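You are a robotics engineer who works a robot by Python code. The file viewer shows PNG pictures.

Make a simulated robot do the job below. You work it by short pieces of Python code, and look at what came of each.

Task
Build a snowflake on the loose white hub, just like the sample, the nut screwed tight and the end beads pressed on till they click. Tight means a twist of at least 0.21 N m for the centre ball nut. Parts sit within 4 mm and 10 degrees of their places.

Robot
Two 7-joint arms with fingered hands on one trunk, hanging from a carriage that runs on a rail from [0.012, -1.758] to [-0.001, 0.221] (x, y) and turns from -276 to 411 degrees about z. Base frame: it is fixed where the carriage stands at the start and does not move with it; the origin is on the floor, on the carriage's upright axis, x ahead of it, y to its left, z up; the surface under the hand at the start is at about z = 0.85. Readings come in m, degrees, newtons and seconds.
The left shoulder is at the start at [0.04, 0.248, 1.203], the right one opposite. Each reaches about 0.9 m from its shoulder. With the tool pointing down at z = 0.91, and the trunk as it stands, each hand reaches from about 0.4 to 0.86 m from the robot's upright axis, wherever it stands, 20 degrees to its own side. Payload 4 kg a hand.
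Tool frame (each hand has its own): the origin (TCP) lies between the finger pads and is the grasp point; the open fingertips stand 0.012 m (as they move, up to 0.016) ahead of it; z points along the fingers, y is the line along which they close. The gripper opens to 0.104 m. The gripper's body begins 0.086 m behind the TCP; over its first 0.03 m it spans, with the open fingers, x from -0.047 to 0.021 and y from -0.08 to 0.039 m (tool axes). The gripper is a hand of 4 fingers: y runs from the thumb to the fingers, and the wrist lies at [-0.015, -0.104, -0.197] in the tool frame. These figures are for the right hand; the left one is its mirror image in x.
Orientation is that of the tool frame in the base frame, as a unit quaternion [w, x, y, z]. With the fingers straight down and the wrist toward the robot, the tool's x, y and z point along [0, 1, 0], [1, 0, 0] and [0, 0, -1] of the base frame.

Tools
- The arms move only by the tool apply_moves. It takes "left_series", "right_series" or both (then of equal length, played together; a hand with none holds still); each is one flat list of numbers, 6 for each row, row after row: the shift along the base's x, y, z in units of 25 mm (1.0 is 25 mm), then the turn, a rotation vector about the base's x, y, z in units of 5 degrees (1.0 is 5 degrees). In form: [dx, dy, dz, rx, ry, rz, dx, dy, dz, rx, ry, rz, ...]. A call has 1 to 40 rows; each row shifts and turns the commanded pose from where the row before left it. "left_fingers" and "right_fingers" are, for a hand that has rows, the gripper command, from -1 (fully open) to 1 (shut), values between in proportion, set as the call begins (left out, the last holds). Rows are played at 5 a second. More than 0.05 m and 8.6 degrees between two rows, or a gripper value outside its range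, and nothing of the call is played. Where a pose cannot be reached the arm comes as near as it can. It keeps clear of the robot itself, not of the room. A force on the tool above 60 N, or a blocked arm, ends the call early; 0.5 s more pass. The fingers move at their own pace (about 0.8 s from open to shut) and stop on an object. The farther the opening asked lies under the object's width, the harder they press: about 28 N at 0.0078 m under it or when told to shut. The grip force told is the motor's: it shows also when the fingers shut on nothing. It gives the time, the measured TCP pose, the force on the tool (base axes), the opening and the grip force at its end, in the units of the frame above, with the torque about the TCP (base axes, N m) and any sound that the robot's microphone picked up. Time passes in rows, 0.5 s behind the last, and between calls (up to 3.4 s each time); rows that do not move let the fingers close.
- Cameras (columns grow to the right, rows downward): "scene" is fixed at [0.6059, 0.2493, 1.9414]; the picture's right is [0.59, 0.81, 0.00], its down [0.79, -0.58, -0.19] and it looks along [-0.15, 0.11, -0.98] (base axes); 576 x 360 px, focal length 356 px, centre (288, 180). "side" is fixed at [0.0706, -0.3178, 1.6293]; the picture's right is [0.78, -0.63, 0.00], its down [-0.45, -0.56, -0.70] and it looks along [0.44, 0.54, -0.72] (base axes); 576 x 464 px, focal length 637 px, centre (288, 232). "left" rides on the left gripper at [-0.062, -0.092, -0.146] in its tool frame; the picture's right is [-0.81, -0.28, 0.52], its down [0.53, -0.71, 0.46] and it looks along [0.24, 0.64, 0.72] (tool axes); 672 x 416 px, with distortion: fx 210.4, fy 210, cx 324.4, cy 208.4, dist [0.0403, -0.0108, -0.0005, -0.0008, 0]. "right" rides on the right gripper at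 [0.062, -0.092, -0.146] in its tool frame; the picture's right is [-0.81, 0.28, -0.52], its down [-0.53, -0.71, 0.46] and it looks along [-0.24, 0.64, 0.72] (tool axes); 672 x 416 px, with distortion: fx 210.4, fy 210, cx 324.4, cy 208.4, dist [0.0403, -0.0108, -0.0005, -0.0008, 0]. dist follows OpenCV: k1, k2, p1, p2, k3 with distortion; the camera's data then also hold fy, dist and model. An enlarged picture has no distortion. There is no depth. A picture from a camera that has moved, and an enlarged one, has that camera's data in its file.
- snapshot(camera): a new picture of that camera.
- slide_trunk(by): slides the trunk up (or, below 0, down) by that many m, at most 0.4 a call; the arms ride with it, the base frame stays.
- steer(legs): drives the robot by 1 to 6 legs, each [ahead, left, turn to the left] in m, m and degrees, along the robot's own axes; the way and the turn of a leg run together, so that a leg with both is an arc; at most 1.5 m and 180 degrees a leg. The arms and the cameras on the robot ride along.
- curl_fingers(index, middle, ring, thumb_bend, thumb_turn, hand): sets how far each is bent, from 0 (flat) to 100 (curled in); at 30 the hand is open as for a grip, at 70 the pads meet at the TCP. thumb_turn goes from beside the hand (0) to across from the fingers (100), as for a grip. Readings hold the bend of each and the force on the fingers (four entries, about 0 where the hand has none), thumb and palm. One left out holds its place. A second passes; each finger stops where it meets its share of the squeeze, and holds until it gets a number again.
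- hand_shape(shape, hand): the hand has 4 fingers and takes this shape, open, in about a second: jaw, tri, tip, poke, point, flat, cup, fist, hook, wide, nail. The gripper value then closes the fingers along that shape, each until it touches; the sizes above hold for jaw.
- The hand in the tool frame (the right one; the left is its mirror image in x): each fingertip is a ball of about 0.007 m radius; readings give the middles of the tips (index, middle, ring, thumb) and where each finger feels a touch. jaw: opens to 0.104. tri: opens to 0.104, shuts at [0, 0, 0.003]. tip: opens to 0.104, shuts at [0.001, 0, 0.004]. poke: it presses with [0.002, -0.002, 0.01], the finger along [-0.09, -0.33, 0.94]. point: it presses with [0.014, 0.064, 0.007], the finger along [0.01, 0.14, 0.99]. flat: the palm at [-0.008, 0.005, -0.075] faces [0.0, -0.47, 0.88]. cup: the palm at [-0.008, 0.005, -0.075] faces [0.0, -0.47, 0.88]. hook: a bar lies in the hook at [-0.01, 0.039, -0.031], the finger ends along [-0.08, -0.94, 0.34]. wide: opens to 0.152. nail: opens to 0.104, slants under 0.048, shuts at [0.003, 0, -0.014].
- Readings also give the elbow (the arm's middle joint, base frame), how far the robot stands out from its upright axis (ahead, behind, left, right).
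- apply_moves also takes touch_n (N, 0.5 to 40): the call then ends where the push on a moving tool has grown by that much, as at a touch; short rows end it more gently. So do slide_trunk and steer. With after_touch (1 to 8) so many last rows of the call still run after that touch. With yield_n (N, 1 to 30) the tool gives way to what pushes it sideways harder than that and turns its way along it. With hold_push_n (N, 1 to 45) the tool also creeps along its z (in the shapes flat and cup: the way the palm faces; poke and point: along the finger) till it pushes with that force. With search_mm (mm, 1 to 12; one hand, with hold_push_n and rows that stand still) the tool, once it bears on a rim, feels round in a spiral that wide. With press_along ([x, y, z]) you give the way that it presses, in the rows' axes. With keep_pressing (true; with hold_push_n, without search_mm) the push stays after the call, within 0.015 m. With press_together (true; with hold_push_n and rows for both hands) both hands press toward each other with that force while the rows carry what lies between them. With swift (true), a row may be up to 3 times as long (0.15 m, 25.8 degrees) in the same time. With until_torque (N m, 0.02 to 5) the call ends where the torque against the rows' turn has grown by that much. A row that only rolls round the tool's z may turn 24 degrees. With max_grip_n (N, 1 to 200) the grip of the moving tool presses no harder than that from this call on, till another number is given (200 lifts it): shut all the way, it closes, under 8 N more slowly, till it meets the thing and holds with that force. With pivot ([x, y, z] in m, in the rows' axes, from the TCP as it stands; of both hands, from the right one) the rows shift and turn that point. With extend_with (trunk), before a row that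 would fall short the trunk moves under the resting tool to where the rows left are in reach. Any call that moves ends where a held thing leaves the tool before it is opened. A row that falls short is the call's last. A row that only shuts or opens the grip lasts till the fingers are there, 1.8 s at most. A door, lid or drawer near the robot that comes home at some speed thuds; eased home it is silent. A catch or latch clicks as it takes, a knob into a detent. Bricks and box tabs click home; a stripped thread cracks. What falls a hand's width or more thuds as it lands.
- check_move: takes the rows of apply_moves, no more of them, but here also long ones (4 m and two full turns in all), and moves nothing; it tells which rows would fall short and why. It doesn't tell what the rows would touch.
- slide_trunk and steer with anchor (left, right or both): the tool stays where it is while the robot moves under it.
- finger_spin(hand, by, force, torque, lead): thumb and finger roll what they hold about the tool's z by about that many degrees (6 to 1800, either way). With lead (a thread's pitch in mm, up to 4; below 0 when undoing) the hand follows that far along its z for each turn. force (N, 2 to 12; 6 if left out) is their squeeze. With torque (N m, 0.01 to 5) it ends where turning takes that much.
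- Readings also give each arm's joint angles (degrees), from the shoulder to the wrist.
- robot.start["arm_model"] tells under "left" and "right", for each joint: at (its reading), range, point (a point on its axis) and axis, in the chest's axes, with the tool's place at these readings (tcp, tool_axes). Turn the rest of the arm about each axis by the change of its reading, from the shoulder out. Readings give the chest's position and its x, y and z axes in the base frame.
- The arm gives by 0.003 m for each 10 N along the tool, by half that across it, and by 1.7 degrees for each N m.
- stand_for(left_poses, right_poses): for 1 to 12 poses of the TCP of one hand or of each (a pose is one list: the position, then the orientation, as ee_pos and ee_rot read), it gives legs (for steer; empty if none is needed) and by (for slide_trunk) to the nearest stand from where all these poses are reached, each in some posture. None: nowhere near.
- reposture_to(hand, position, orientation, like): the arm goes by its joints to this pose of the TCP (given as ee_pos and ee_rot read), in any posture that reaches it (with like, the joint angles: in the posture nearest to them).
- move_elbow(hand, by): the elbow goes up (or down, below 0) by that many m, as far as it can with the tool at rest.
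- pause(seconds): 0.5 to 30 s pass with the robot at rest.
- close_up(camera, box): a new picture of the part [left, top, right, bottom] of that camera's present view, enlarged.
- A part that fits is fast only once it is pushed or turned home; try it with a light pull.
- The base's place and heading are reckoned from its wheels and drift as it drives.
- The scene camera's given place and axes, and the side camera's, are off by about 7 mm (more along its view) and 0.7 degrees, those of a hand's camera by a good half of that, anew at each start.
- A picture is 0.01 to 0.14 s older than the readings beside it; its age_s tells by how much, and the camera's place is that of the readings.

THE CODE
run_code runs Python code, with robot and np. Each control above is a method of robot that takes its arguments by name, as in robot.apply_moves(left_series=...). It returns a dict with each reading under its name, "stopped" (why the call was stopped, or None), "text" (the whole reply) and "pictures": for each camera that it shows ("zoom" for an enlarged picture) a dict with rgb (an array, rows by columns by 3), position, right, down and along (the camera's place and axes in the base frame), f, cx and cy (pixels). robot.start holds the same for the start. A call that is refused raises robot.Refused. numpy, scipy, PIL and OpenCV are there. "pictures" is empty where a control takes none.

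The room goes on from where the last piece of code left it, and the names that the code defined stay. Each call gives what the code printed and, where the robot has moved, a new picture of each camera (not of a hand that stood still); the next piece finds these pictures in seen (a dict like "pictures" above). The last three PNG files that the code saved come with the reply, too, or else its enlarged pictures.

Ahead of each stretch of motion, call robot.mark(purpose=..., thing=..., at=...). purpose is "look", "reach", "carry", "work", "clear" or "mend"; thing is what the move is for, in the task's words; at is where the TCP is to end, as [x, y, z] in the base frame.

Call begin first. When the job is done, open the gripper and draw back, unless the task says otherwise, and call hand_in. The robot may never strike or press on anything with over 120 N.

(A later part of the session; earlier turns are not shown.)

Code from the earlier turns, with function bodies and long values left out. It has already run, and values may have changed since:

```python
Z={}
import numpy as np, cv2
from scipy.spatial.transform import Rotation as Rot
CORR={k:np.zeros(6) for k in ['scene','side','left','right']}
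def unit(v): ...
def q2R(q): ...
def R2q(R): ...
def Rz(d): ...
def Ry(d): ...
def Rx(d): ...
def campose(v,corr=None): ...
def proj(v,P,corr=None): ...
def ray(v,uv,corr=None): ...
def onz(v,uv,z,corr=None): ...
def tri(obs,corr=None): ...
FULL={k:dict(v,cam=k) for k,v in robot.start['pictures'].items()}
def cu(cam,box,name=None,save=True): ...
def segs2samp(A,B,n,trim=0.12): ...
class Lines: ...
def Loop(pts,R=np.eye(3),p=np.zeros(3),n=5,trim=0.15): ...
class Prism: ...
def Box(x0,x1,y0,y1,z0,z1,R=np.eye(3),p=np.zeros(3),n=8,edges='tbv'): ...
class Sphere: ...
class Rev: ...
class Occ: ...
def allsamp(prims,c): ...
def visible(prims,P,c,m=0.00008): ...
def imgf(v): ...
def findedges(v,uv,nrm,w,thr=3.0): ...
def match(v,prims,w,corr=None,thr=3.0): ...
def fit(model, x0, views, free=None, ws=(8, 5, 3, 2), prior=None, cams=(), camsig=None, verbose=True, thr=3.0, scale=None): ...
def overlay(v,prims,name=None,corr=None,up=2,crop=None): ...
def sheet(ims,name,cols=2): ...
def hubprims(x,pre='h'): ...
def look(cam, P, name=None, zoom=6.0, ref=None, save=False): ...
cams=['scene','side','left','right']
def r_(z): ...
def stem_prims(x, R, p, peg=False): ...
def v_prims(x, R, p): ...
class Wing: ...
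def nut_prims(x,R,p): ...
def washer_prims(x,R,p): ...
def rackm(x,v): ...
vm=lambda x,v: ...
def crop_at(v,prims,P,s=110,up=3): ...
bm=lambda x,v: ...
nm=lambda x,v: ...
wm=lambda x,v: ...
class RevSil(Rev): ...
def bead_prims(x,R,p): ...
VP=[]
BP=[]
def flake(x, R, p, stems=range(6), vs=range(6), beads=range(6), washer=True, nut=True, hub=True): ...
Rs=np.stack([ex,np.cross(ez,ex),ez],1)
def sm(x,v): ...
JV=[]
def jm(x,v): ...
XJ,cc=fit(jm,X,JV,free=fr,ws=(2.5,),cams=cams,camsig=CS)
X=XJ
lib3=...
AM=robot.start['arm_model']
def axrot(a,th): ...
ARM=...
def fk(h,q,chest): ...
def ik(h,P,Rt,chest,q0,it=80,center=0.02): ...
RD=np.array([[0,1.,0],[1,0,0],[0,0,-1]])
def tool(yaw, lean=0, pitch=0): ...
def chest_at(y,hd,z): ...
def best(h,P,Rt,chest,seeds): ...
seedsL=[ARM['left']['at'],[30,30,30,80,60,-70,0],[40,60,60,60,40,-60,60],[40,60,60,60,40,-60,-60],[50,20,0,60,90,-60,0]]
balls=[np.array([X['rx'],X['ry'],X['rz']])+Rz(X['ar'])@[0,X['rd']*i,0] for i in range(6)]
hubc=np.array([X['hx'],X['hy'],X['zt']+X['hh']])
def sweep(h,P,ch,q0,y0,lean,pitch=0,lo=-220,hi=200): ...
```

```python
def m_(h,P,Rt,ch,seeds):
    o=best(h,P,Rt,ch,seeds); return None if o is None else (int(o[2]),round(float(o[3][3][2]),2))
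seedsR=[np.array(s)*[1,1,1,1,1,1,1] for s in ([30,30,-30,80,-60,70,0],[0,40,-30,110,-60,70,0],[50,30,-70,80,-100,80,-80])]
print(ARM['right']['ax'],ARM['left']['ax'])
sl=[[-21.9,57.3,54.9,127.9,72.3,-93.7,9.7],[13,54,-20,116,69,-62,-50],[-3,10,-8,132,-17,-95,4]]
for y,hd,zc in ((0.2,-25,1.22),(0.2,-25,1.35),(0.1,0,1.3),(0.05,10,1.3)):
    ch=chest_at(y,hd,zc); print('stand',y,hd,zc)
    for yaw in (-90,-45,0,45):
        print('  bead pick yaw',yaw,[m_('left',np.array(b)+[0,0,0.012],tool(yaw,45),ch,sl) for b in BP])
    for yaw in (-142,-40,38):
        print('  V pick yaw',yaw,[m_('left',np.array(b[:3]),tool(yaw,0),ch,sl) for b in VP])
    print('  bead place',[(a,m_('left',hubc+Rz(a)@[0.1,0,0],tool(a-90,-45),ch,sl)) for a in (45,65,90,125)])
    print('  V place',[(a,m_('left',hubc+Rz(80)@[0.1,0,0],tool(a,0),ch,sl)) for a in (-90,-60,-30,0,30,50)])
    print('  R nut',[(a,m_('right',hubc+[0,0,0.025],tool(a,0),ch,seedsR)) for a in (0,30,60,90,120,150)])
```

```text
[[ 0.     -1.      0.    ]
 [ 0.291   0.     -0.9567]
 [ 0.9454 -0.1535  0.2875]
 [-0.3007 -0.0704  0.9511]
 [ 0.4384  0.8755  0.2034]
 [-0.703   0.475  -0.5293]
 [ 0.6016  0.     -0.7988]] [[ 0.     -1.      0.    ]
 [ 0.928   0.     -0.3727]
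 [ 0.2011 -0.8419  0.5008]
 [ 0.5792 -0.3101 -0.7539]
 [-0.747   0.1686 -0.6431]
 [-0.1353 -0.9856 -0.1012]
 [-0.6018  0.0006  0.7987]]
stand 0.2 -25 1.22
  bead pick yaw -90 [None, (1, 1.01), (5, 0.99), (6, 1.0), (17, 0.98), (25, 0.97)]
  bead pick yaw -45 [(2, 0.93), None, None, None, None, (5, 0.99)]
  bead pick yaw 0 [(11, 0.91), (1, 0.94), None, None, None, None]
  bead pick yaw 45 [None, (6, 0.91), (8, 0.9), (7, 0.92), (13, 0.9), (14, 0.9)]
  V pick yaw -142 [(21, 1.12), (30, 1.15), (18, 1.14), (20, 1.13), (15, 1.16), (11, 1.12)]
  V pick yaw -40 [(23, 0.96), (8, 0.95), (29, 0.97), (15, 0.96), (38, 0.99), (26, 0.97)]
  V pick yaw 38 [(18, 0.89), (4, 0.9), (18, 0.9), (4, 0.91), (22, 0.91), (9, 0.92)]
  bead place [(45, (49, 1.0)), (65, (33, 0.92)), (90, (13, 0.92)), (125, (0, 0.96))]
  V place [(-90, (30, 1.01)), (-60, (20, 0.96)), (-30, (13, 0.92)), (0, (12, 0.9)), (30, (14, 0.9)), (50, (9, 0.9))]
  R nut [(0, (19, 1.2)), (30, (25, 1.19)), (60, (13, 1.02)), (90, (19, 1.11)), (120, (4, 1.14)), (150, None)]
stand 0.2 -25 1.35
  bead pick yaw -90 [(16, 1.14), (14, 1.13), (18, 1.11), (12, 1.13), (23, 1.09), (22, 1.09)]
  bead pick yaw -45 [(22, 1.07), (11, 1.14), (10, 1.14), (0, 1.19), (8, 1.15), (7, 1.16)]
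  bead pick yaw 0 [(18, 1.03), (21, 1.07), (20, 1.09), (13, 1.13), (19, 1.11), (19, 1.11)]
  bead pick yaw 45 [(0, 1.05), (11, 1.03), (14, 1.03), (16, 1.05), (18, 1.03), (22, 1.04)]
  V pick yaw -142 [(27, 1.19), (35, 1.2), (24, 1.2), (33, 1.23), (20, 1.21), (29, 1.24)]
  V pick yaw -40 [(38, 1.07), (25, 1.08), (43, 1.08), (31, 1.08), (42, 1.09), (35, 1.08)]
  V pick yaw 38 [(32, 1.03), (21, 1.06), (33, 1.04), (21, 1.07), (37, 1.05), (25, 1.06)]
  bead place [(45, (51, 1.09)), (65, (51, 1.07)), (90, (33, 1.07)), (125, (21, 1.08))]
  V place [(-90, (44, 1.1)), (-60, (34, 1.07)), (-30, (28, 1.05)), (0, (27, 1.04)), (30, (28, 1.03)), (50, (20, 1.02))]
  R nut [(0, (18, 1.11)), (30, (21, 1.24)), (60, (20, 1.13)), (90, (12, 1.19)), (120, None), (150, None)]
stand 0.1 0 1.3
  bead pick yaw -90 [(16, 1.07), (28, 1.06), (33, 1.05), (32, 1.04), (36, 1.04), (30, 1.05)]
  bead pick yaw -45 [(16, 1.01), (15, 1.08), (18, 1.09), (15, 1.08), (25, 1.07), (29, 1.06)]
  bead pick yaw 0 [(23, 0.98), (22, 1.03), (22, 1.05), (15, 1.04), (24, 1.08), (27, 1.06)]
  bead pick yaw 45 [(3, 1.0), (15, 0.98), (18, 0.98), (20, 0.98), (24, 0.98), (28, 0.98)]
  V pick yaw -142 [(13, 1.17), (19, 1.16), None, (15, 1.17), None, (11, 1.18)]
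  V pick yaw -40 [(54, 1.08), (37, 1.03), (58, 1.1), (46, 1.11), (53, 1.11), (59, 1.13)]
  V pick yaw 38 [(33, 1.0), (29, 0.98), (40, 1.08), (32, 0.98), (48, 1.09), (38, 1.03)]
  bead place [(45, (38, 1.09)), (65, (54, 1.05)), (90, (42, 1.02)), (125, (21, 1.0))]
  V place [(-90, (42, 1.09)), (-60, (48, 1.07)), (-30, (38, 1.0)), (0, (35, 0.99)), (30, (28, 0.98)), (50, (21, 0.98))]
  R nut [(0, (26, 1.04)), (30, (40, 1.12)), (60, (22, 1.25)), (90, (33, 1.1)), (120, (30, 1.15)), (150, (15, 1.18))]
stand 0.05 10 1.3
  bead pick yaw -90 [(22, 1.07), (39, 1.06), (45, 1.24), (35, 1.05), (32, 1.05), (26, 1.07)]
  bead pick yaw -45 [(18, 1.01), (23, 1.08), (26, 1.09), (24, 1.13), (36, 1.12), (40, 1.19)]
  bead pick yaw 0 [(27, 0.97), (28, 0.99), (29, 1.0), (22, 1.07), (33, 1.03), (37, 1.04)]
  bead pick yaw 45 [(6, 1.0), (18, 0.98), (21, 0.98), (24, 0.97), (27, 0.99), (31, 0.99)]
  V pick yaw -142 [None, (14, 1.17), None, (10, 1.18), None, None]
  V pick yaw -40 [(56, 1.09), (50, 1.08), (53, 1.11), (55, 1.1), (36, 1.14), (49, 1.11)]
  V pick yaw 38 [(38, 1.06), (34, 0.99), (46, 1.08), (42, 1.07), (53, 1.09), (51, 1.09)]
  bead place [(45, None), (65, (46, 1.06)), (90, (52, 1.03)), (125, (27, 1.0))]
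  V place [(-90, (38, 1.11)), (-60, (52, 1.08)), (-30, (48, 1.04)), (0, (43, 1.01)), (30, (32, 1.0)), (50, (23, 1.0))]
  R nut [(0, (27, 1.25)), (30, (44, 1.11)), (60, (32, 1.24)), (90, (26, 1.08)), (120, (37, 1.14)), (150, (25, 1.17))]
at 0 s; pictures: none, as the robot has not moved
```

```python
lib4=r'''
S={'r':robot.start}; LOG=[]
def upd(r,show=None):
    if 'left_ee_pos' in r: S['r']=r; LOG.append({k:v for k,v in r.items() if k not in('pictures',)})
    if show: brief(r,show)
    return r
def pose(h,r=None):
    r=r or S['r']; return np.array(r[h+'_ee_pos'],float),q2R(r[h+'_ee_rot'])
def chest(r=None):
    r=r or S['r']; return np.array(r['chest position'],float),np.array(r['chest axes'],float).T
def ypl(R):
    e=Rot.from_matrix(R@RD.T).as_euler('ZXY',degrees=True); return np.round([e[0],e[1],e[2]],2)
def brief(r,hands):
    for h in ([hands] if isinstance(hands,str) else hands):
        p,R=pose(h,r)
        print(h,'t',r['t'],'stop:',r['stopped'],'pos',p,'yaw/lean/pitch',ypl(R),'F',r[h+'_force'],'M',r[h+'_moment'],'w',r[h+'_width'],'g',r[h+'_gripper_force'],'ff',r[h+'_finger forces'],'elbow',r[h+'_elbow'],'q',r[h+'_joint angles'])
    known=('t:','left_','right_','trunk travel','robot x','stands out','chest ')
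    ex=[l for l in r['text'].split('\n') if l and not l.startswith(known)]
    ex+=[l for l in r['text'].split('\n') if ('touch' in l or 'mean' in l) and l.startswith(('left_','right_'))]
    if ex: print('   |',' | '.join(ex))
def path(p0,R0,wps,v=0.035,w=7.0,n=None,rad=0.03):
    # wps: [(pos,R or None)] ; rounded corners, eased; returns poses per row
    P=[np.array(p0,float)];Rs=[R0]
    for p,R in wps: P.append(np.array(p,float)); Rs.append(Rs[-1] if R is None else R)
    dp=[];dr=[]
    for i in range(len(P)-1):
        rv=Rot.from_matrix(Rs[i+1]@Rs[i].T).as_rotvec(); d=P[i+1]-P[i]
        k=max(2,int(40*max(np.linalg.norm(d)/v,np.degrees(np.linalg.norm(rv))/w)))
        dp+=[d/k]*k; dr+=[rv/k]*k
    pp=[P[0]];RR=[R0]
    for a,b in zip(dp,dr): pp.append(pp[-1]+a); RR.append(Rot.from_rotvec(b).as_matrix()@RR[-1])
    pp=np.array(pp); N=len(pp)-1
    if len(P)>2 and rad>0:
        k=int(min(40*rad/v,N//4))
        if k>1:
            ext=np.vstack([2*pp[0]-pp[k:0:-1],pp,2*pp[-1]-pp[-2:-k-2:-1]]); ker=np.ones(2*k+1)/(2*k+1)
            pp=np.stack([np.convolve(ext[:,j],ker,'valid') for j in range(3)],1)
    nn=n or int(np.ceil(N/40+1.5))
    sp=np.minimum(np.minimum((np.arange(nn)+1)/2.5,(nn-np.arange(nn))/2.5),1); s=np.cumsum(sp)/sp.sum()*N
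    return [(np.array([np.interp(t,np.arange(N+1),pp[:,j]) for j in range(3)]),RR[int(round(t))]) for t in s]
def rows(p0,R0,poses):
    out=[]
    for p,R in poses:
        out+=list((p-p0)/0.025)+list(np.degrees(Rot.from_matrix(R@R0.T).as_rotvec())/5); p0,R0=p,R
    return [float(round(a,5)) for a in out]
def series(h,wps,**k):
    p0,R0=pose(h); return rows(p0,R0,path(p0,R0,wps,**k))
def both(wl,wr,**k):
    n=max(len(series('left',wl,**k)),len(series('right',wr,**k)))//6
    return dict(left_series=series('left',wl,n=n,**k),right_series=series('right',wr,n=n,**k))
def simulate(h,ser):
    p,R=pose(h); q=np.array(S['r'][h+'_joint angles']); out=[]
    for a in np.array(ser).reshape(-1,6):
        p=p+a[:3]*0.025; R=Rot.from_rotvec(np.radians(a[3:]*5)).as_matrix()@R
        q,e,m,pts=ik(h,p,R,chest(),q,it=15,center=0.002); out.append((e,m,pts[3],pts[5],q))
    print(' sim',h,'n',len(out),'maxerr %.4f minmargin %d'%(max(o[0] for o in out),min(o[1] for o in out)),'elbow',out[-1][2],'min elbow z %.3f'%min(o[2][2] for o in out),'q',np.round(q))
def chk(**k):
    r=robot.check_move(**k); print(' check:',r['text']); return r
def move(show=None,**k):
    r=robot.apply_moves(**k)
    return upd(r,show or [h for h in('left','right') if h+'_series' in k])
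def snap(c):
    FULL[c]=dict(robot.snapshot(camera=c)['pictures'][c],cam=c); return FULL[c]
'''
open('lib4.py','w').write(lib4); exec(lib4)
robot.mark(purpose='reach',thing='white stem in the rack',at=[float(a) for a in balls[0]])
r=upd(robot.steer(legs=[[-0.043,0.195,-25]]))
r=upd(robot.hand_shape(shape='tip',hand='left'))
print(r['text'])
```

```text
t: 3.0
left_ee_pos: [0.545, 0.4856, 1.0783]
left_ee_rot: [0.0, 0.842, 0.539, 0.0]
left_force: [0.1, 0.0, -0.4]
left_moment: [-0.01, 0.01, 0.01]
left_width: 0.0985
left_gripper_force: 0.1
left_shape: tip
left_bend: [31.0, 90.0, 92.0, 30.0, 97.0]
left_finger forces: [0.0, 0.0, 0.0, 0.1, 0.0, 0.0]
left_fingertips: [[-0.0003, 0.0577, 0.0014], [0.0096, -0.0032, -0.0426], [0.0255, -0.0073, -0.0509], [-0.0002, -0.0594, 0.0015]]
left_joint angles: [-21.9, 57.3, 54.9, 127.9, 72.3, -93.7, 9.7]
left_elbow: [0.2221, 0.6861, 1.0507]
right_ee_pos: [0.5929, -0.0296, 1.1806]
right_ee_rot: [-0.001, 0.842, 0.54, -0.001]
right_force: [0.6, -0.2, -0.6]
right_moment: [0.02, 0.0, 0.0]
right_width: 0.1037
right_gripper_force: 0.0
right_shape: jaw
right_bend: [30.0, 30.0, 30.0, 30.0, 97.0]
right_finger forces: [0.1, 0.1, 0.0, 0.1, 0.1, 0.1]
right_fingertips: [[0.0059, 0.0576, 0.0029], [-0.0107, 0.0587, 0.0036], [-0.0278, 0.0588, -0.0003], [0.0, -0.0593, 0.0016]]
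right_joint angles: [106.9, 8.8, -85.9, 70.2, -109.0, 84.2, -118.3]
right_elbow: [0.2044, -0.1915, 1.2996]
trunk travel left (down, up): [-0.325, 0.438]
robot x, y, heading: [-0.0019, 0.1981, -24.3]
stands out: [0.711, 0.094, 0.606, 0.338]
chest position: [-0.0022, 0.1998, 1.2023]
chest axes: [[0.9084, -0.4182, 0.0], [0.4182, 0.9084, 0.0], [0.0, 0.0, 1.0]]
at 3 s; pictures: scene, right, left, side
```

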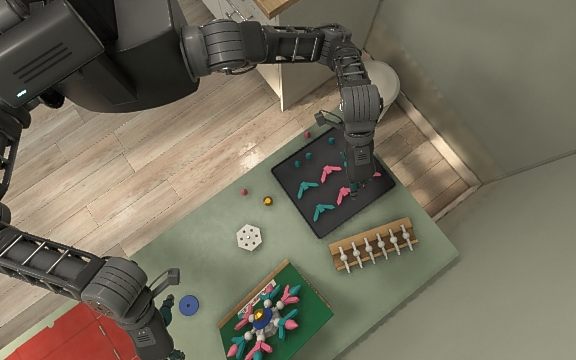

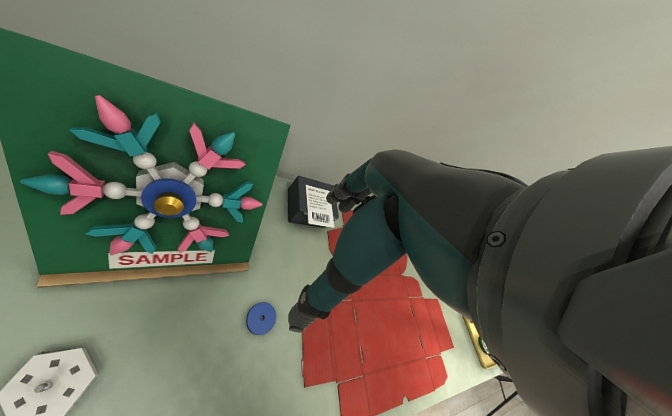

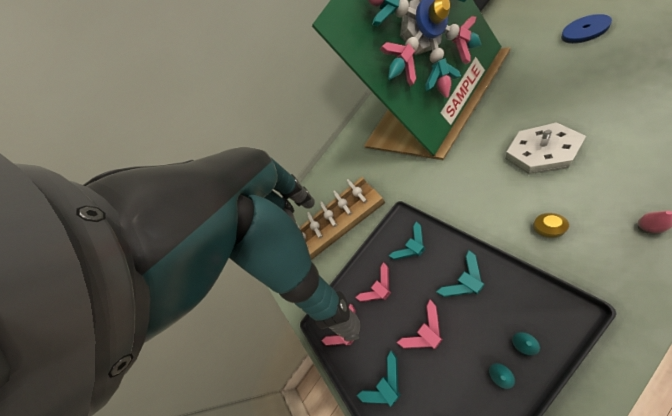

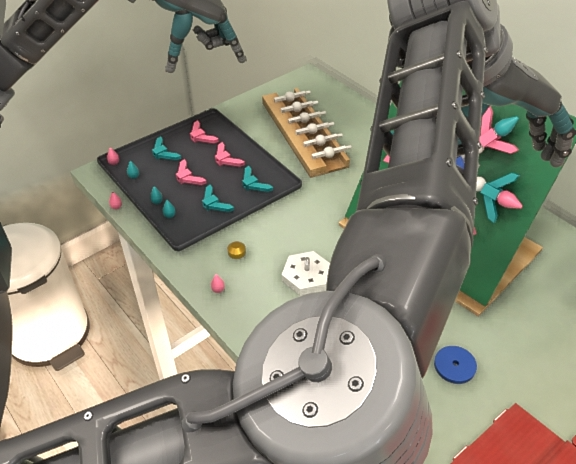

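```python
for c in cams: FULL[c]=dict(seen[c],cam=c)
p=cu('side',[155,0,255,80],'h1')
p=cu('right',[280,170,350,235],'lab')
C1=[]
def addv(L,cam,P,obj,**k):
    v=look(cam,P); v['obj']=obj; v['stand']=1; v.update(k); L.append(v); return v
addv(C1,'left',hubc,'hub'); addv(C1,'right',hubc,'hub'); addv(C1,'left',balls[1],'rack',wt=0.6)
for i in (0,1,3): addv(C1,'left',np.array(VP[i][:3])+[0.008,0,0],'v%d'%i)
for c in ('left','right'): addv(C1,c,[X['wx'],X['wy'],0.858],'w')
addv(C1,'left',[X['nx'],X['ny'],0.862],'n')
addv(C1,'right',[X['cx'],X['cy'],X['cz']],'s',wt=0.6); addv(C1,'left',[X['cx'],X['cy'],X['cz']-0.04],'s',wt=0.6)
v=look('scene',[X['wx'],X['wy'],0.858]); v['obj']='w'; JV.append(v)
v=look('scene',[X['cx'],X['cy'],X['cz']]); v['obj']='s'; v['wt']=0.6; JV.append(v)
for k in ('s1','a3'): JV.append(dict(Z[k],obj='s',wt=0.6))
_jm=jm
def jm(x,v):
    if v['obj']=='s':
        R=Rs@Rot.from_rotvec(np.radians([x['a1'],x['a2'],x['a3']])).as_matrix(); p=np.array([x['cx'],x['cy'],x['cz']])
        return [Sphere(p+R@Rz(60*i)@[x['dball'],0,0.0035],x['sb']) for i in range(6)]+washer_prims(x,R,p+R@[0,0,0.007])+nut_prims(x,R,p+R@[0,0,x['nzz']])
    return _jm(x,v)
sheet([overlay(v,jm(X,v),up=1) for v in C1[:4]+C1[6:8]],'o')
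```

```text
at 3 s; pictures: h1.png, lab.png, o.png
```

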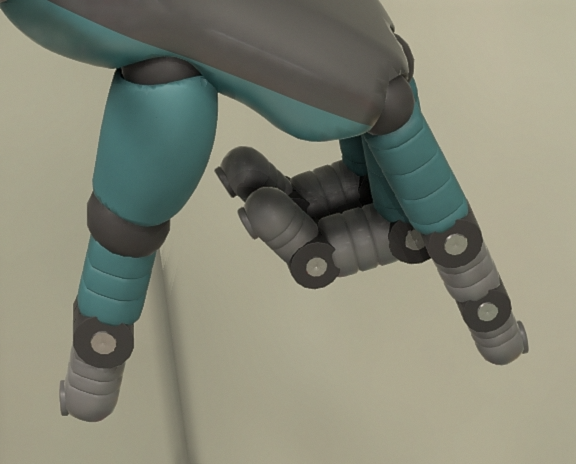

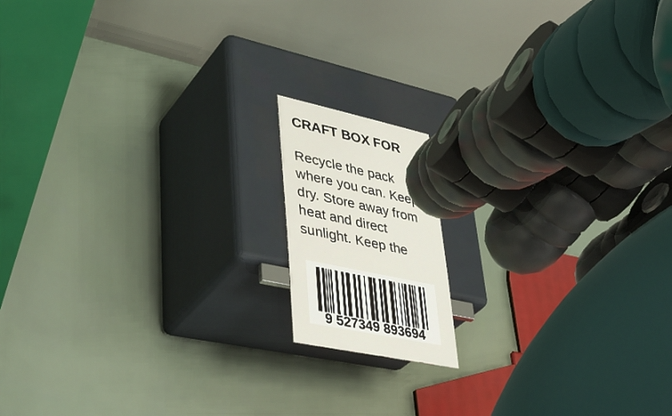

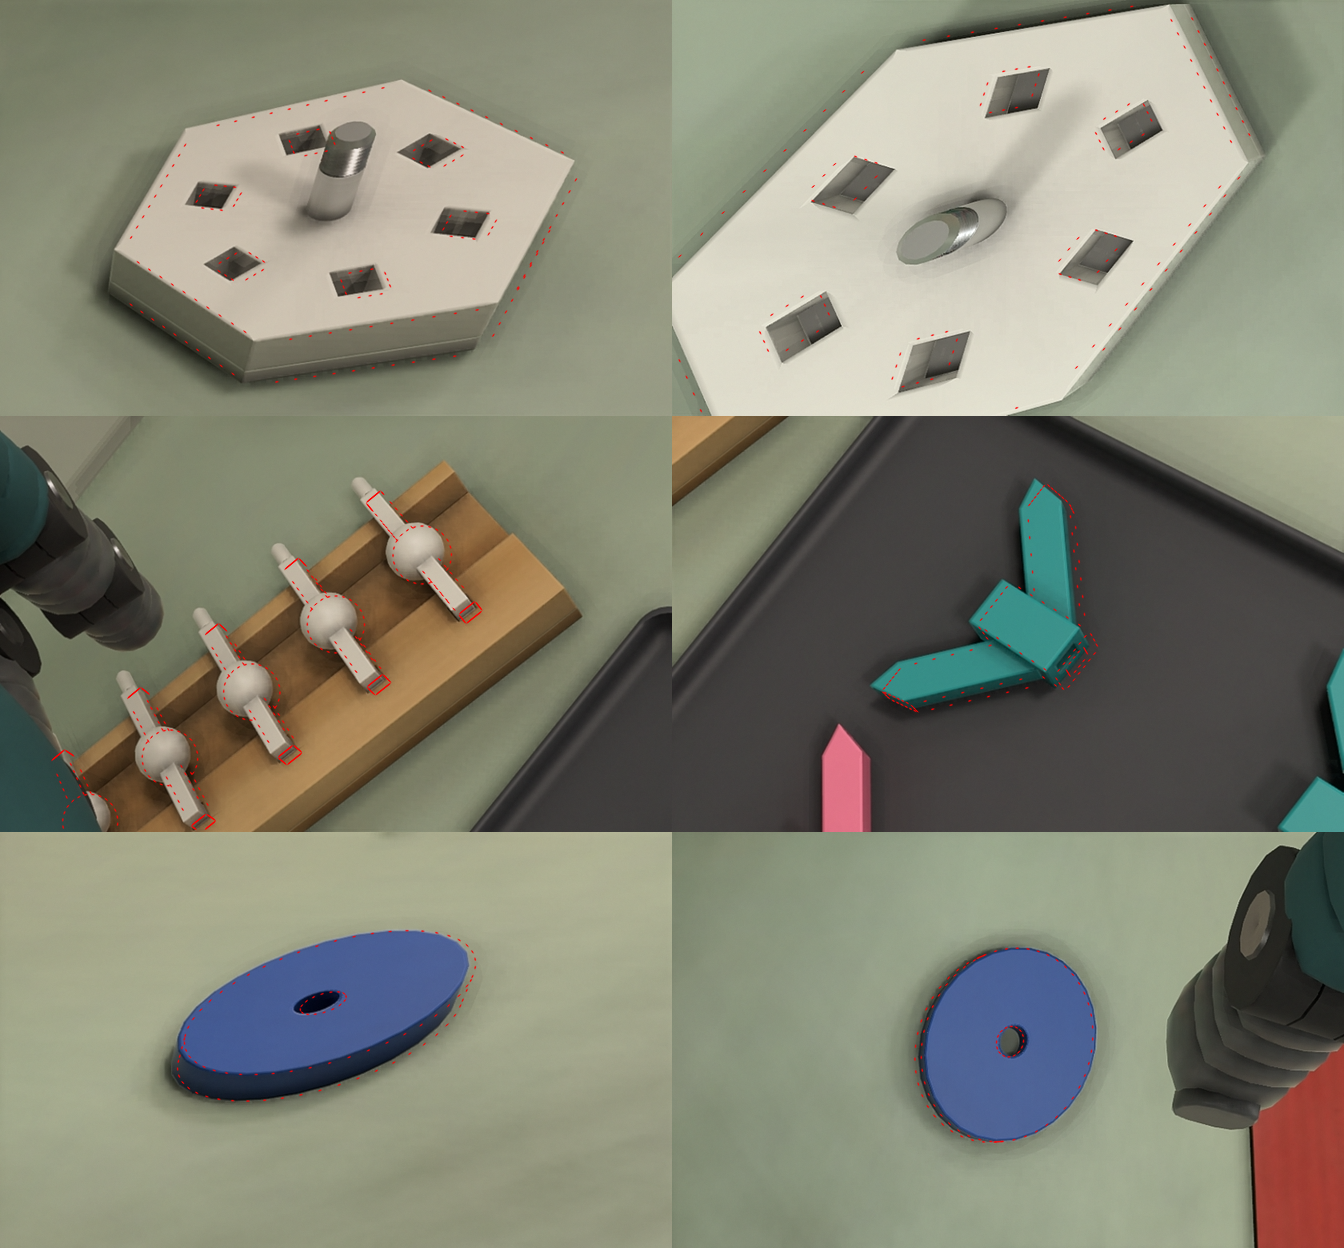

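```python
def gcmd(w): return float(np.clip(1-2*w/0.104,-1,1))
RB=tool(-107.2,20)
wl=[(balls[0]+[0,0,0.05],RB)]
wr=[(np.array([0.555,-0.078,0.96]),tool(65,0))]
ser=both(wl,wr)
simulate('left',ser['left_series']); simulate('right',ser['right_series'])
chk(**ser);
```

```text
sim left n 15 maxerr 0.0000 minmargin 16 elbow [0.3658 0.5999 1.0692] min elbow z 1.055 q [ 35.  58. -20.  76.  95. -79. -91.]
 sim right n 15 maxerr 0.2676 minmargin 0 elbow [ 0.1968 -0.2118  1.1215] min elbow z 1.122 q [  73.   12.  -60.   53.  -89.   78. -172.]
 check: right hand would fall short: row 9, 10, 11, 12, 13, 14, 15 (row 9: joint 7 at its end (1 is at the shoulder); short by 0.014 m and 5.0 degrees; another posture of the arm reaches the last pose; with extend_with the robot looks for a place from which the rows are in reach)
left fingertips at the last pose, as now bent (base frame): [[0.7, 0.317, 0.924], [0.712, 0.378, 0.969], [0.725, 0.377, 0.982], [0.735, 0.428, 0.924]]
right fingertips at the last pose, as now bent (base frame): [[0.574, -0.023, 0.957], [0.59, -0.03, 0.956], [0.606, -0.037, 0.96], [0.53, -0.132, 0.958]]
at 3 s; pictures: scene, side
```

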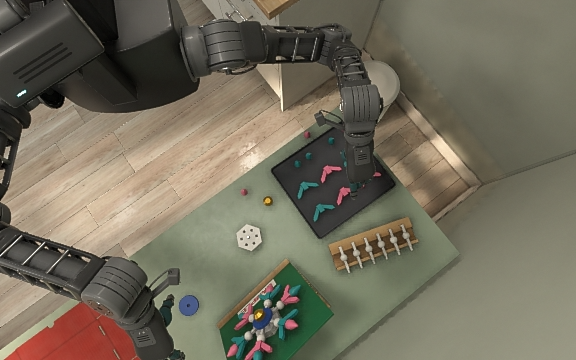

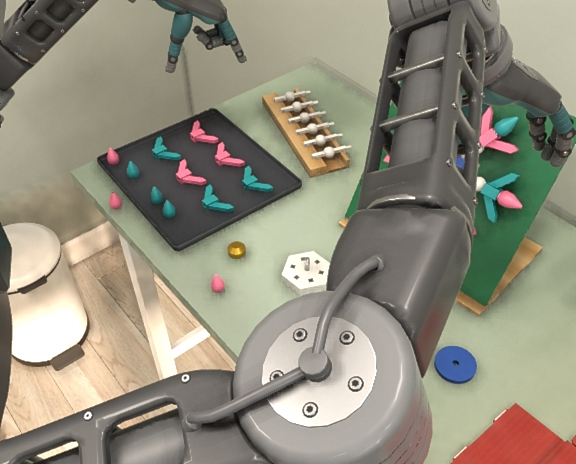

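```python
q0=np.array(S['r']['right_joint angles'])
print(fk('right',q0,chest())[0],pose('right')[0])
def easel_clear(P):
    # signed distance in front of the easel plane, if within its outline
    R=Rs; c=np.array([X['cx'],X['cy'],X['cz']]); n=R[:,2]; u=unit(np.array([0,0,1.])-n*n[2]); s=np.cross(n,u)
    L=np.c_[(P-c)@s,(P-c)@u,(P-c)@n]
    d=np.maximum(np.abs(L-[0,-0.015,0.0])-[0.145,0.17,0.036],0)
    return np.linalg.norm(d,axis=1)
def handpts(h,p,R):
    m=1 if h=='right' else -1
    L=np.array([[0,0,0],[0,0.07,0],[0,-0.07,0],[-0.047*m,0.07,0],[-0.047*m,0.04,-0.1],[0.024*m,0.04,-0.1],[0.08*m,-0.1,-0.146],[-0.015*m,-0.104,-0.197]])
    return p+L@R.T
for P,yaw in (((0.555,-0.078,0.96),65),((0.5,-0.078,1.05),50),((0.48,-0.1,1.1),30)):
  for seed in ([30,40,-20,80,70,-80,-30],[60,30,-60,80,90,-80,-30]):
    q1,e,m,pts=ik('right',np.array(P),tool(yaw),chest(),seed)
    print(P,yaw,np.round(q1),round(e,4),m,pts[3])
    tr=[fk('right',q0+(q1-q0)*t,chest()) for t in np.linspace(0,1,11)]
    print('   clear',[round(float(easel_clear(handpts('right',t[0],t[1])).min()),2) for t in tr])
    print('   tcp',[list(np.round(t[0],2)) for t in tr[::2]])
```

```text
[ 0.5917 -0.0289  1.1802] [ 0.5929 -0.0296  1.1806]
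(0.555, -0.078, 0.96) 65 [ 67.  14. -53.  62.  84. -81. -53.] 0.0 33.983790870963674 [ 0.1801 -0.2204  1.0919]
   clear [0.11, 0.08, 0.09, 0.11, 0.15, 0.13, 0.1, 0.07, 0.07, 0.02, 0.02]
   tcp [[np.float64(0.59), np.float64(-0.03), np.float64(1.18)], [np.float64(0.6), np.float64(0.14), np.float64(1.24)], [np.float64(0.66), np.float64(0.1), np.float64(1.38)], [np.float64(0.74), np.float64(-0.09), np.float64(1.33)], [np.float64(0.71), np.float64(-0.17), np.float64(1.09)], [np.float64(0.55), np.float64(-0.08), np.float64(0.96)]]
(0.555, -0.078, 0.96) 65 [ 71.  17. -62.  62.  92. -77. -53.] 0.0 38.34260371753683 [ 0.1787 -0.2326  1.1109]
   clear [0.11, 0.08, 0.09, 0.11, 0.14, 0.12, 0.09, 0.07, 0.07, 0.02, 0.02]
   tcp [[np.float64(0.59), np.float64(-0.03), np.float64(1.18)], [np.float64(0.6), np.float64(0.13), np.float64(1.23)], [np.float64(0.66), np.float64(0.1), np.float64(1.36)], [np.float64(0.74), np.float64(-0.09), np.float64(1.31)], [np.float64(0.71), np.float64(-0.16), np.float64(1.09)], [np.float64(0.55), np.float64(-0.08), np.float64(0.96)]]
(0.5, -0.078, 1.05) 50 [ 69.  27. -53.  88.  83. -81. -23.] 0.0 34.09412511999956 [ 0.1378 -0.2764  1.1103]
   clear [0.11, 0.09, 0.11, 0.15, 0.19, 0.18, 0.17, 0.11, 0.07, 0.08, 0.11]
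   tcp [[np.float64(0.59), np.float64(-0.03), np.float64(1.18)], [np.float64(0.58), np.float64(0.14), np.float64(1.24)], [np.float64(0.61), np.float64(0.11), np.float64(1.4)], [np.float64(0.68), np.float64(-0.06), np.float64(1.37)], [np.float64(0.66), np.float64(-0.14), np.float64(1.18)], [np.float64(0.5), np.float64(-0.08), np.float64(1.05)]]
(0.5, -0.078, 1.05) 50 [ 75.  31. -62.  88.  90. -75. -23.] 0.0 40.06985967578015 [ 0.1317 -0.2909  1.1394]
   clear [0.11, 0.09, 0.11, 0.14, 0.18, 0.18, 0.17, 0.11, 0.07, 0.08, 0.11]
   tcp [[np.float64(0.59), np.float64(-0.03), np.float64(1.18)], [np.float64(0.58), np.float64(0.13), np.float64(1.23)], [np.float64(0.61), np.float64(0.11), np.float64(1.38)], [np.float64(0.68), np.float64(-0.06), np.float64(1.36)], [np.float64(0.66), np.float64(-0.13), np.float64(1.18)], [np.float64(0.5), np.float64(-0.08), np.float64(1.05)]]
(0.48, -0.1, 1.1) 30 [ 73.  33. -53.  98.  77. -82.   1.] 0.0 33.45363959094503 [ 0.1152 -0.3024  1.1351]
   clear [0.11, 0.09, 0.12, 0.16, 0.21, 0.22, 0.22, 0.18, 0.13, 0.13, 0.16]
   tcp [[np.float64(0.59), np.float64(-0.03), np.float64(1.18)], [np.float64(0.58), np.float64(0.14), np.float64(1.25)], [np.float64(0.6), np.float64(0.11), np.float64(1.41)], [np.float64(0.65), np.float64(-0.06), np.float64(1.41)], [np.float64(0.63), np.float64(-0.14), np.float64(1.23)], [np.float64(0.48), np.float64(-0.1), np.float64(1.1)]]
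(0.48, -0.1, 1.1) 30 [ 80.  37. -63.  98.  83. -75.   3.] 0.0 40.20065487712547 [ 0.1046 -0.3159  1.1696]
   clear [0.11, 0.09, 0.12, 0.16, 0.21, 0.21, 0.22, 0.18, 0.13, 0.13, 0.16]
   tcp [[np.float64(0.59), np.float64(-0.03), np.float64(1.18)], [np.float64(0.58), np.float64(0.13), np.float64(1.24)], [np.float64(0.6), np.float64(0.11), np.float64(1.39)], [np.float64(0.65), np.float64(-0.05), np.float64(1.4)], [np.float64(0.63), np.float64(-0.14), np.float64(1.23)], [np.float64(0.48), np.float64(-0.1), np.float64(1.1)]]
at 3 s; pictures: none, as the robot has not moved
```

```python
wr=[(np.array([0.50,-0.07,1.15]),tool(-5,0))]
ser=both(wl,wr)
c=chk(**ser)
if 'short' not in c['text']:
    robot.mark(purpose='reach',thing='white stem in the rack',at=[float(a) for a in balls[0]])
    r=move(left_fingers=gcmd(0.030),**ser)
    robot.mark(purpose='reach',thing='blue washer',at=[0.52,-0.078,1.02])
    q1,e,m,pts=ik('right',np.array([0.52,-0.078,1.02]),tool(65),chest(),[60,30,-50,80,85,-80,-30]); print(q1,e,m)
    try:
        r=upd(robot.reposture_to(hand='right',position=[0.52,-0.078,1.02],orientation=R2q(tool(65)),like=[float(a) for a in q1]),'right')
    except robot.Refused as ex: print('refused',ex)
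    print(S['r']['left_fingertips'],S['r']['left_bend'])
```

```text
check: every row is in reach
left fingertips at the last pose, as now bent (base frame): [[0.701, 0.316, 0.924], [0.713, 0.378, 0.969], [0.725, 0.377, 0.982], [0.736, 0.428, 0.924]]
right fingertips at the last pose, as now bent (base frame): [[0.558, -0.07, 1.147], [0.558, -0.087, 1.146], [0.556, -0.104, 1.15], [0.441, -0.066, 1.148]]
left t 6.3 stop: None pos [0.7171 0.3726 0.9244] yaw/lean/pitch [-107.3    19.9     0.12] F [0.4, -0.3, 0.7] M [0.0, 0.02, -0.01] w 0.0292 g 0.0 ff [0.1, 0.0, 0.1, 0.0, 0.0, 0.0] elbow [0.3656, 0.597, 1.0629] q [33.3, 56.5, -17.7, 75.9, 93.5, -80.0, -91.4]
right t 6.3 stop: None pos [ 0.5003 -0.0709  1.1507] yaw/lean/pitch [-4.94  0.08 -0.08] F [-0.5, -0.2, -0.6] M [-0.01, 0.01, -0.01] w 0.1037 g 0.0 ff [0.0, 0.1, 0.0, 0.1, 0.0, 0.0] elbow [0.1267, -0.2962, 1.2688] q [102.4, 31.9, -83.0, 99.0, -105.2, 77.0, -130.3]
   | left joints allow a turn about the tool's z of: [100.0, -310.0] | right joints allow a turn about the tool's z of: [130.0, -30.0]
[ 72.7858  23.4103 -60.3079  74.8302  93.9077 -80.0129 -44.1344] 1.291906654672381e-07 34.987136020096884
right t 11.8 stop: None pos [ 0.5202 -0.0783  1.0194] yaw/lean/pitch [65.29 -0.11 -0.02] F [0.2, 0.2, -0.3] M [0.01, 0.01, 0.0] w 0.1038 g 0.1 ff [0.0, 0.0, 0.0, 0.0, 0.0, 0.1] elbow [0.1602, -0.2641, 1.132] q [73.2, 23.8, -61.0, 74.9, 94.6, -79.7, -44.4]
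[[0.0001, 0.0208, 0.004], [0.0091, -0.004, -0.0473], [0.0248, -0.007, -0.056], [0.0002, -0.0229, 0.0031]] [59.0, 93.0, 95.0, 59.0, 100.0]
at 12 s; pictures: scene, right, left, side
```

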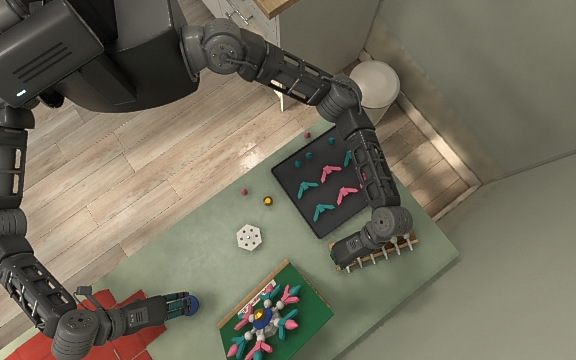

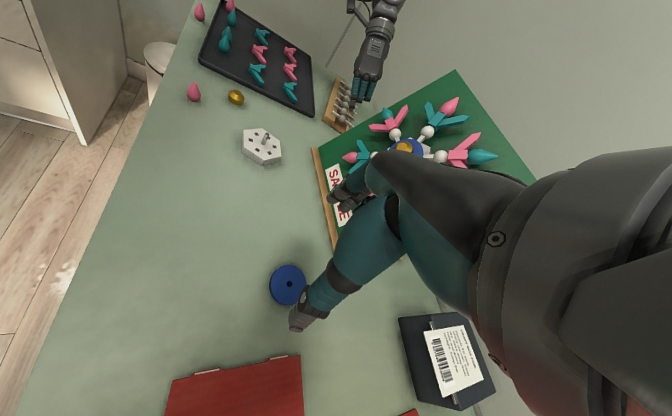

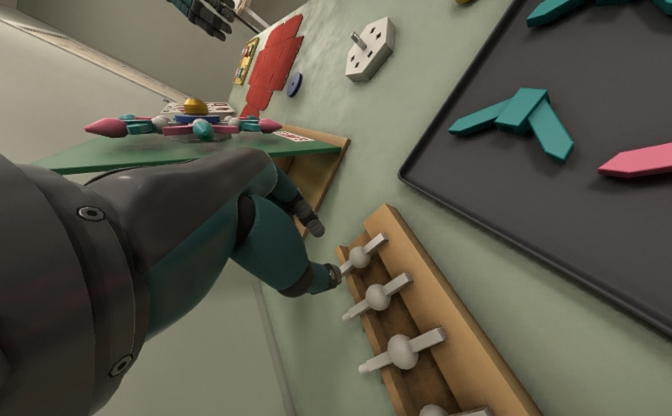

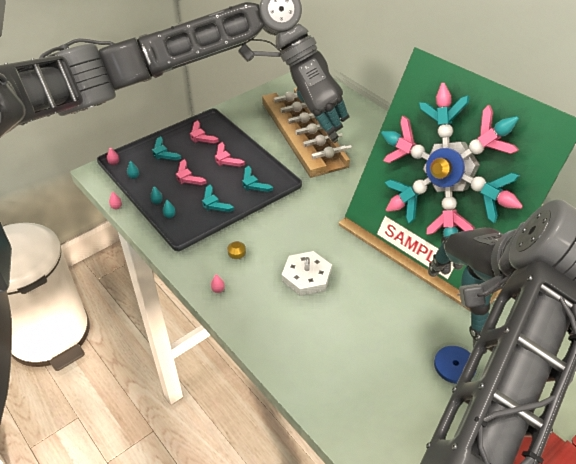

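```python
for c in cams: FULL[c]=dict(seen[c],cam=c)
def campose(v,corr=None):
    C=CORR if corr is None else corr
    if '_R' not in v:
        R=np.stack([v['right'],v['down'],v['along']],1).astype(float)
        U,S_,Vt=np.linalg.svd(R); v['_R']=U@Vt
    R=v['_R']; c=C[v['cam']]
    p=np.asarray(v['position'])+R@c[:3]
    R=R@Rot.from_rotvec(c[3:6]).as_matrix()
    for key,piv in ((v.get('grp'),p.copy()),(v.get('st'),np.array([0.5,0.25,0.87]))):
        if key in C:
            g=C[key]; G=Rot.from_rotvec(g[3:]).as_matrix(); p=piv+G@(p-piv)+g[:3]; R=G@R
    return p,R
for v in JV:
    if v['cam'] in ('left','right'): v['st']='st0'; v['grp']='g0'+v['cam']
for v in C1: v['grp']='g1'+v['cam']
C2=[]
def addv(L,cam,P,obj,zoom=6.0,**k):
    v=look(cam,P,zoom=zoom); v['obj']=obj; v.update(k); L.append(v); return v
addv(C2,'left',hubc,'hub',grp='g2left'); addv(C2,'right',hubc,'hub',grp='g2right')
addv(C2,'left',balls[0],'rack',grp='g2left',wt=0.5); addv(C2,'left',balls[2],'rack',zoom=4,grp='g2left',wt=0.5)
addv(C2,'left',np.array(VP[0][:3])+[0.008,0,0],'v0',zoom=4,grp='g2left')
addv(C2,'left',[X['wx'],X['wy'],0.858],'w',grp='g2left')
addv(C2,'right',[X['nx'],X['ny'],0.862],'n',grp='g2right')
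addv(C2,'right',np.array(VP[0][:3])+[0.008,0,0],'v0',grp='g2right')
addv(C2,'right',[X['bx'],X['by'],0.865],'b',grp='g2right')
addv(C2,'right',[X['wx'],X['wy'],0.858],'w',grp='g2right')
def tips(h,r=None):
    r=r or S['r']; p,R=pose(h,r); return p+np.array(r[h+'_fingertips'])@R.T
TL=tips('left'); TR=tips('right')
F=[look('left',TL[[0,3]].mean(0),zoom=5),look('side',TL[0]),look('right',TL[0]),look('right',TR[3])]
sheet([overlay(v,jm(X,v),up=1) for v in C2[:6]],'o')
sheet([overlay(v,[Sphere(t,0.007,36) for t in np.vstack([TL,TR])],up=1) for v in F],'o2')
```

```text
at 12 s; pictures: o.png, o2.png
```

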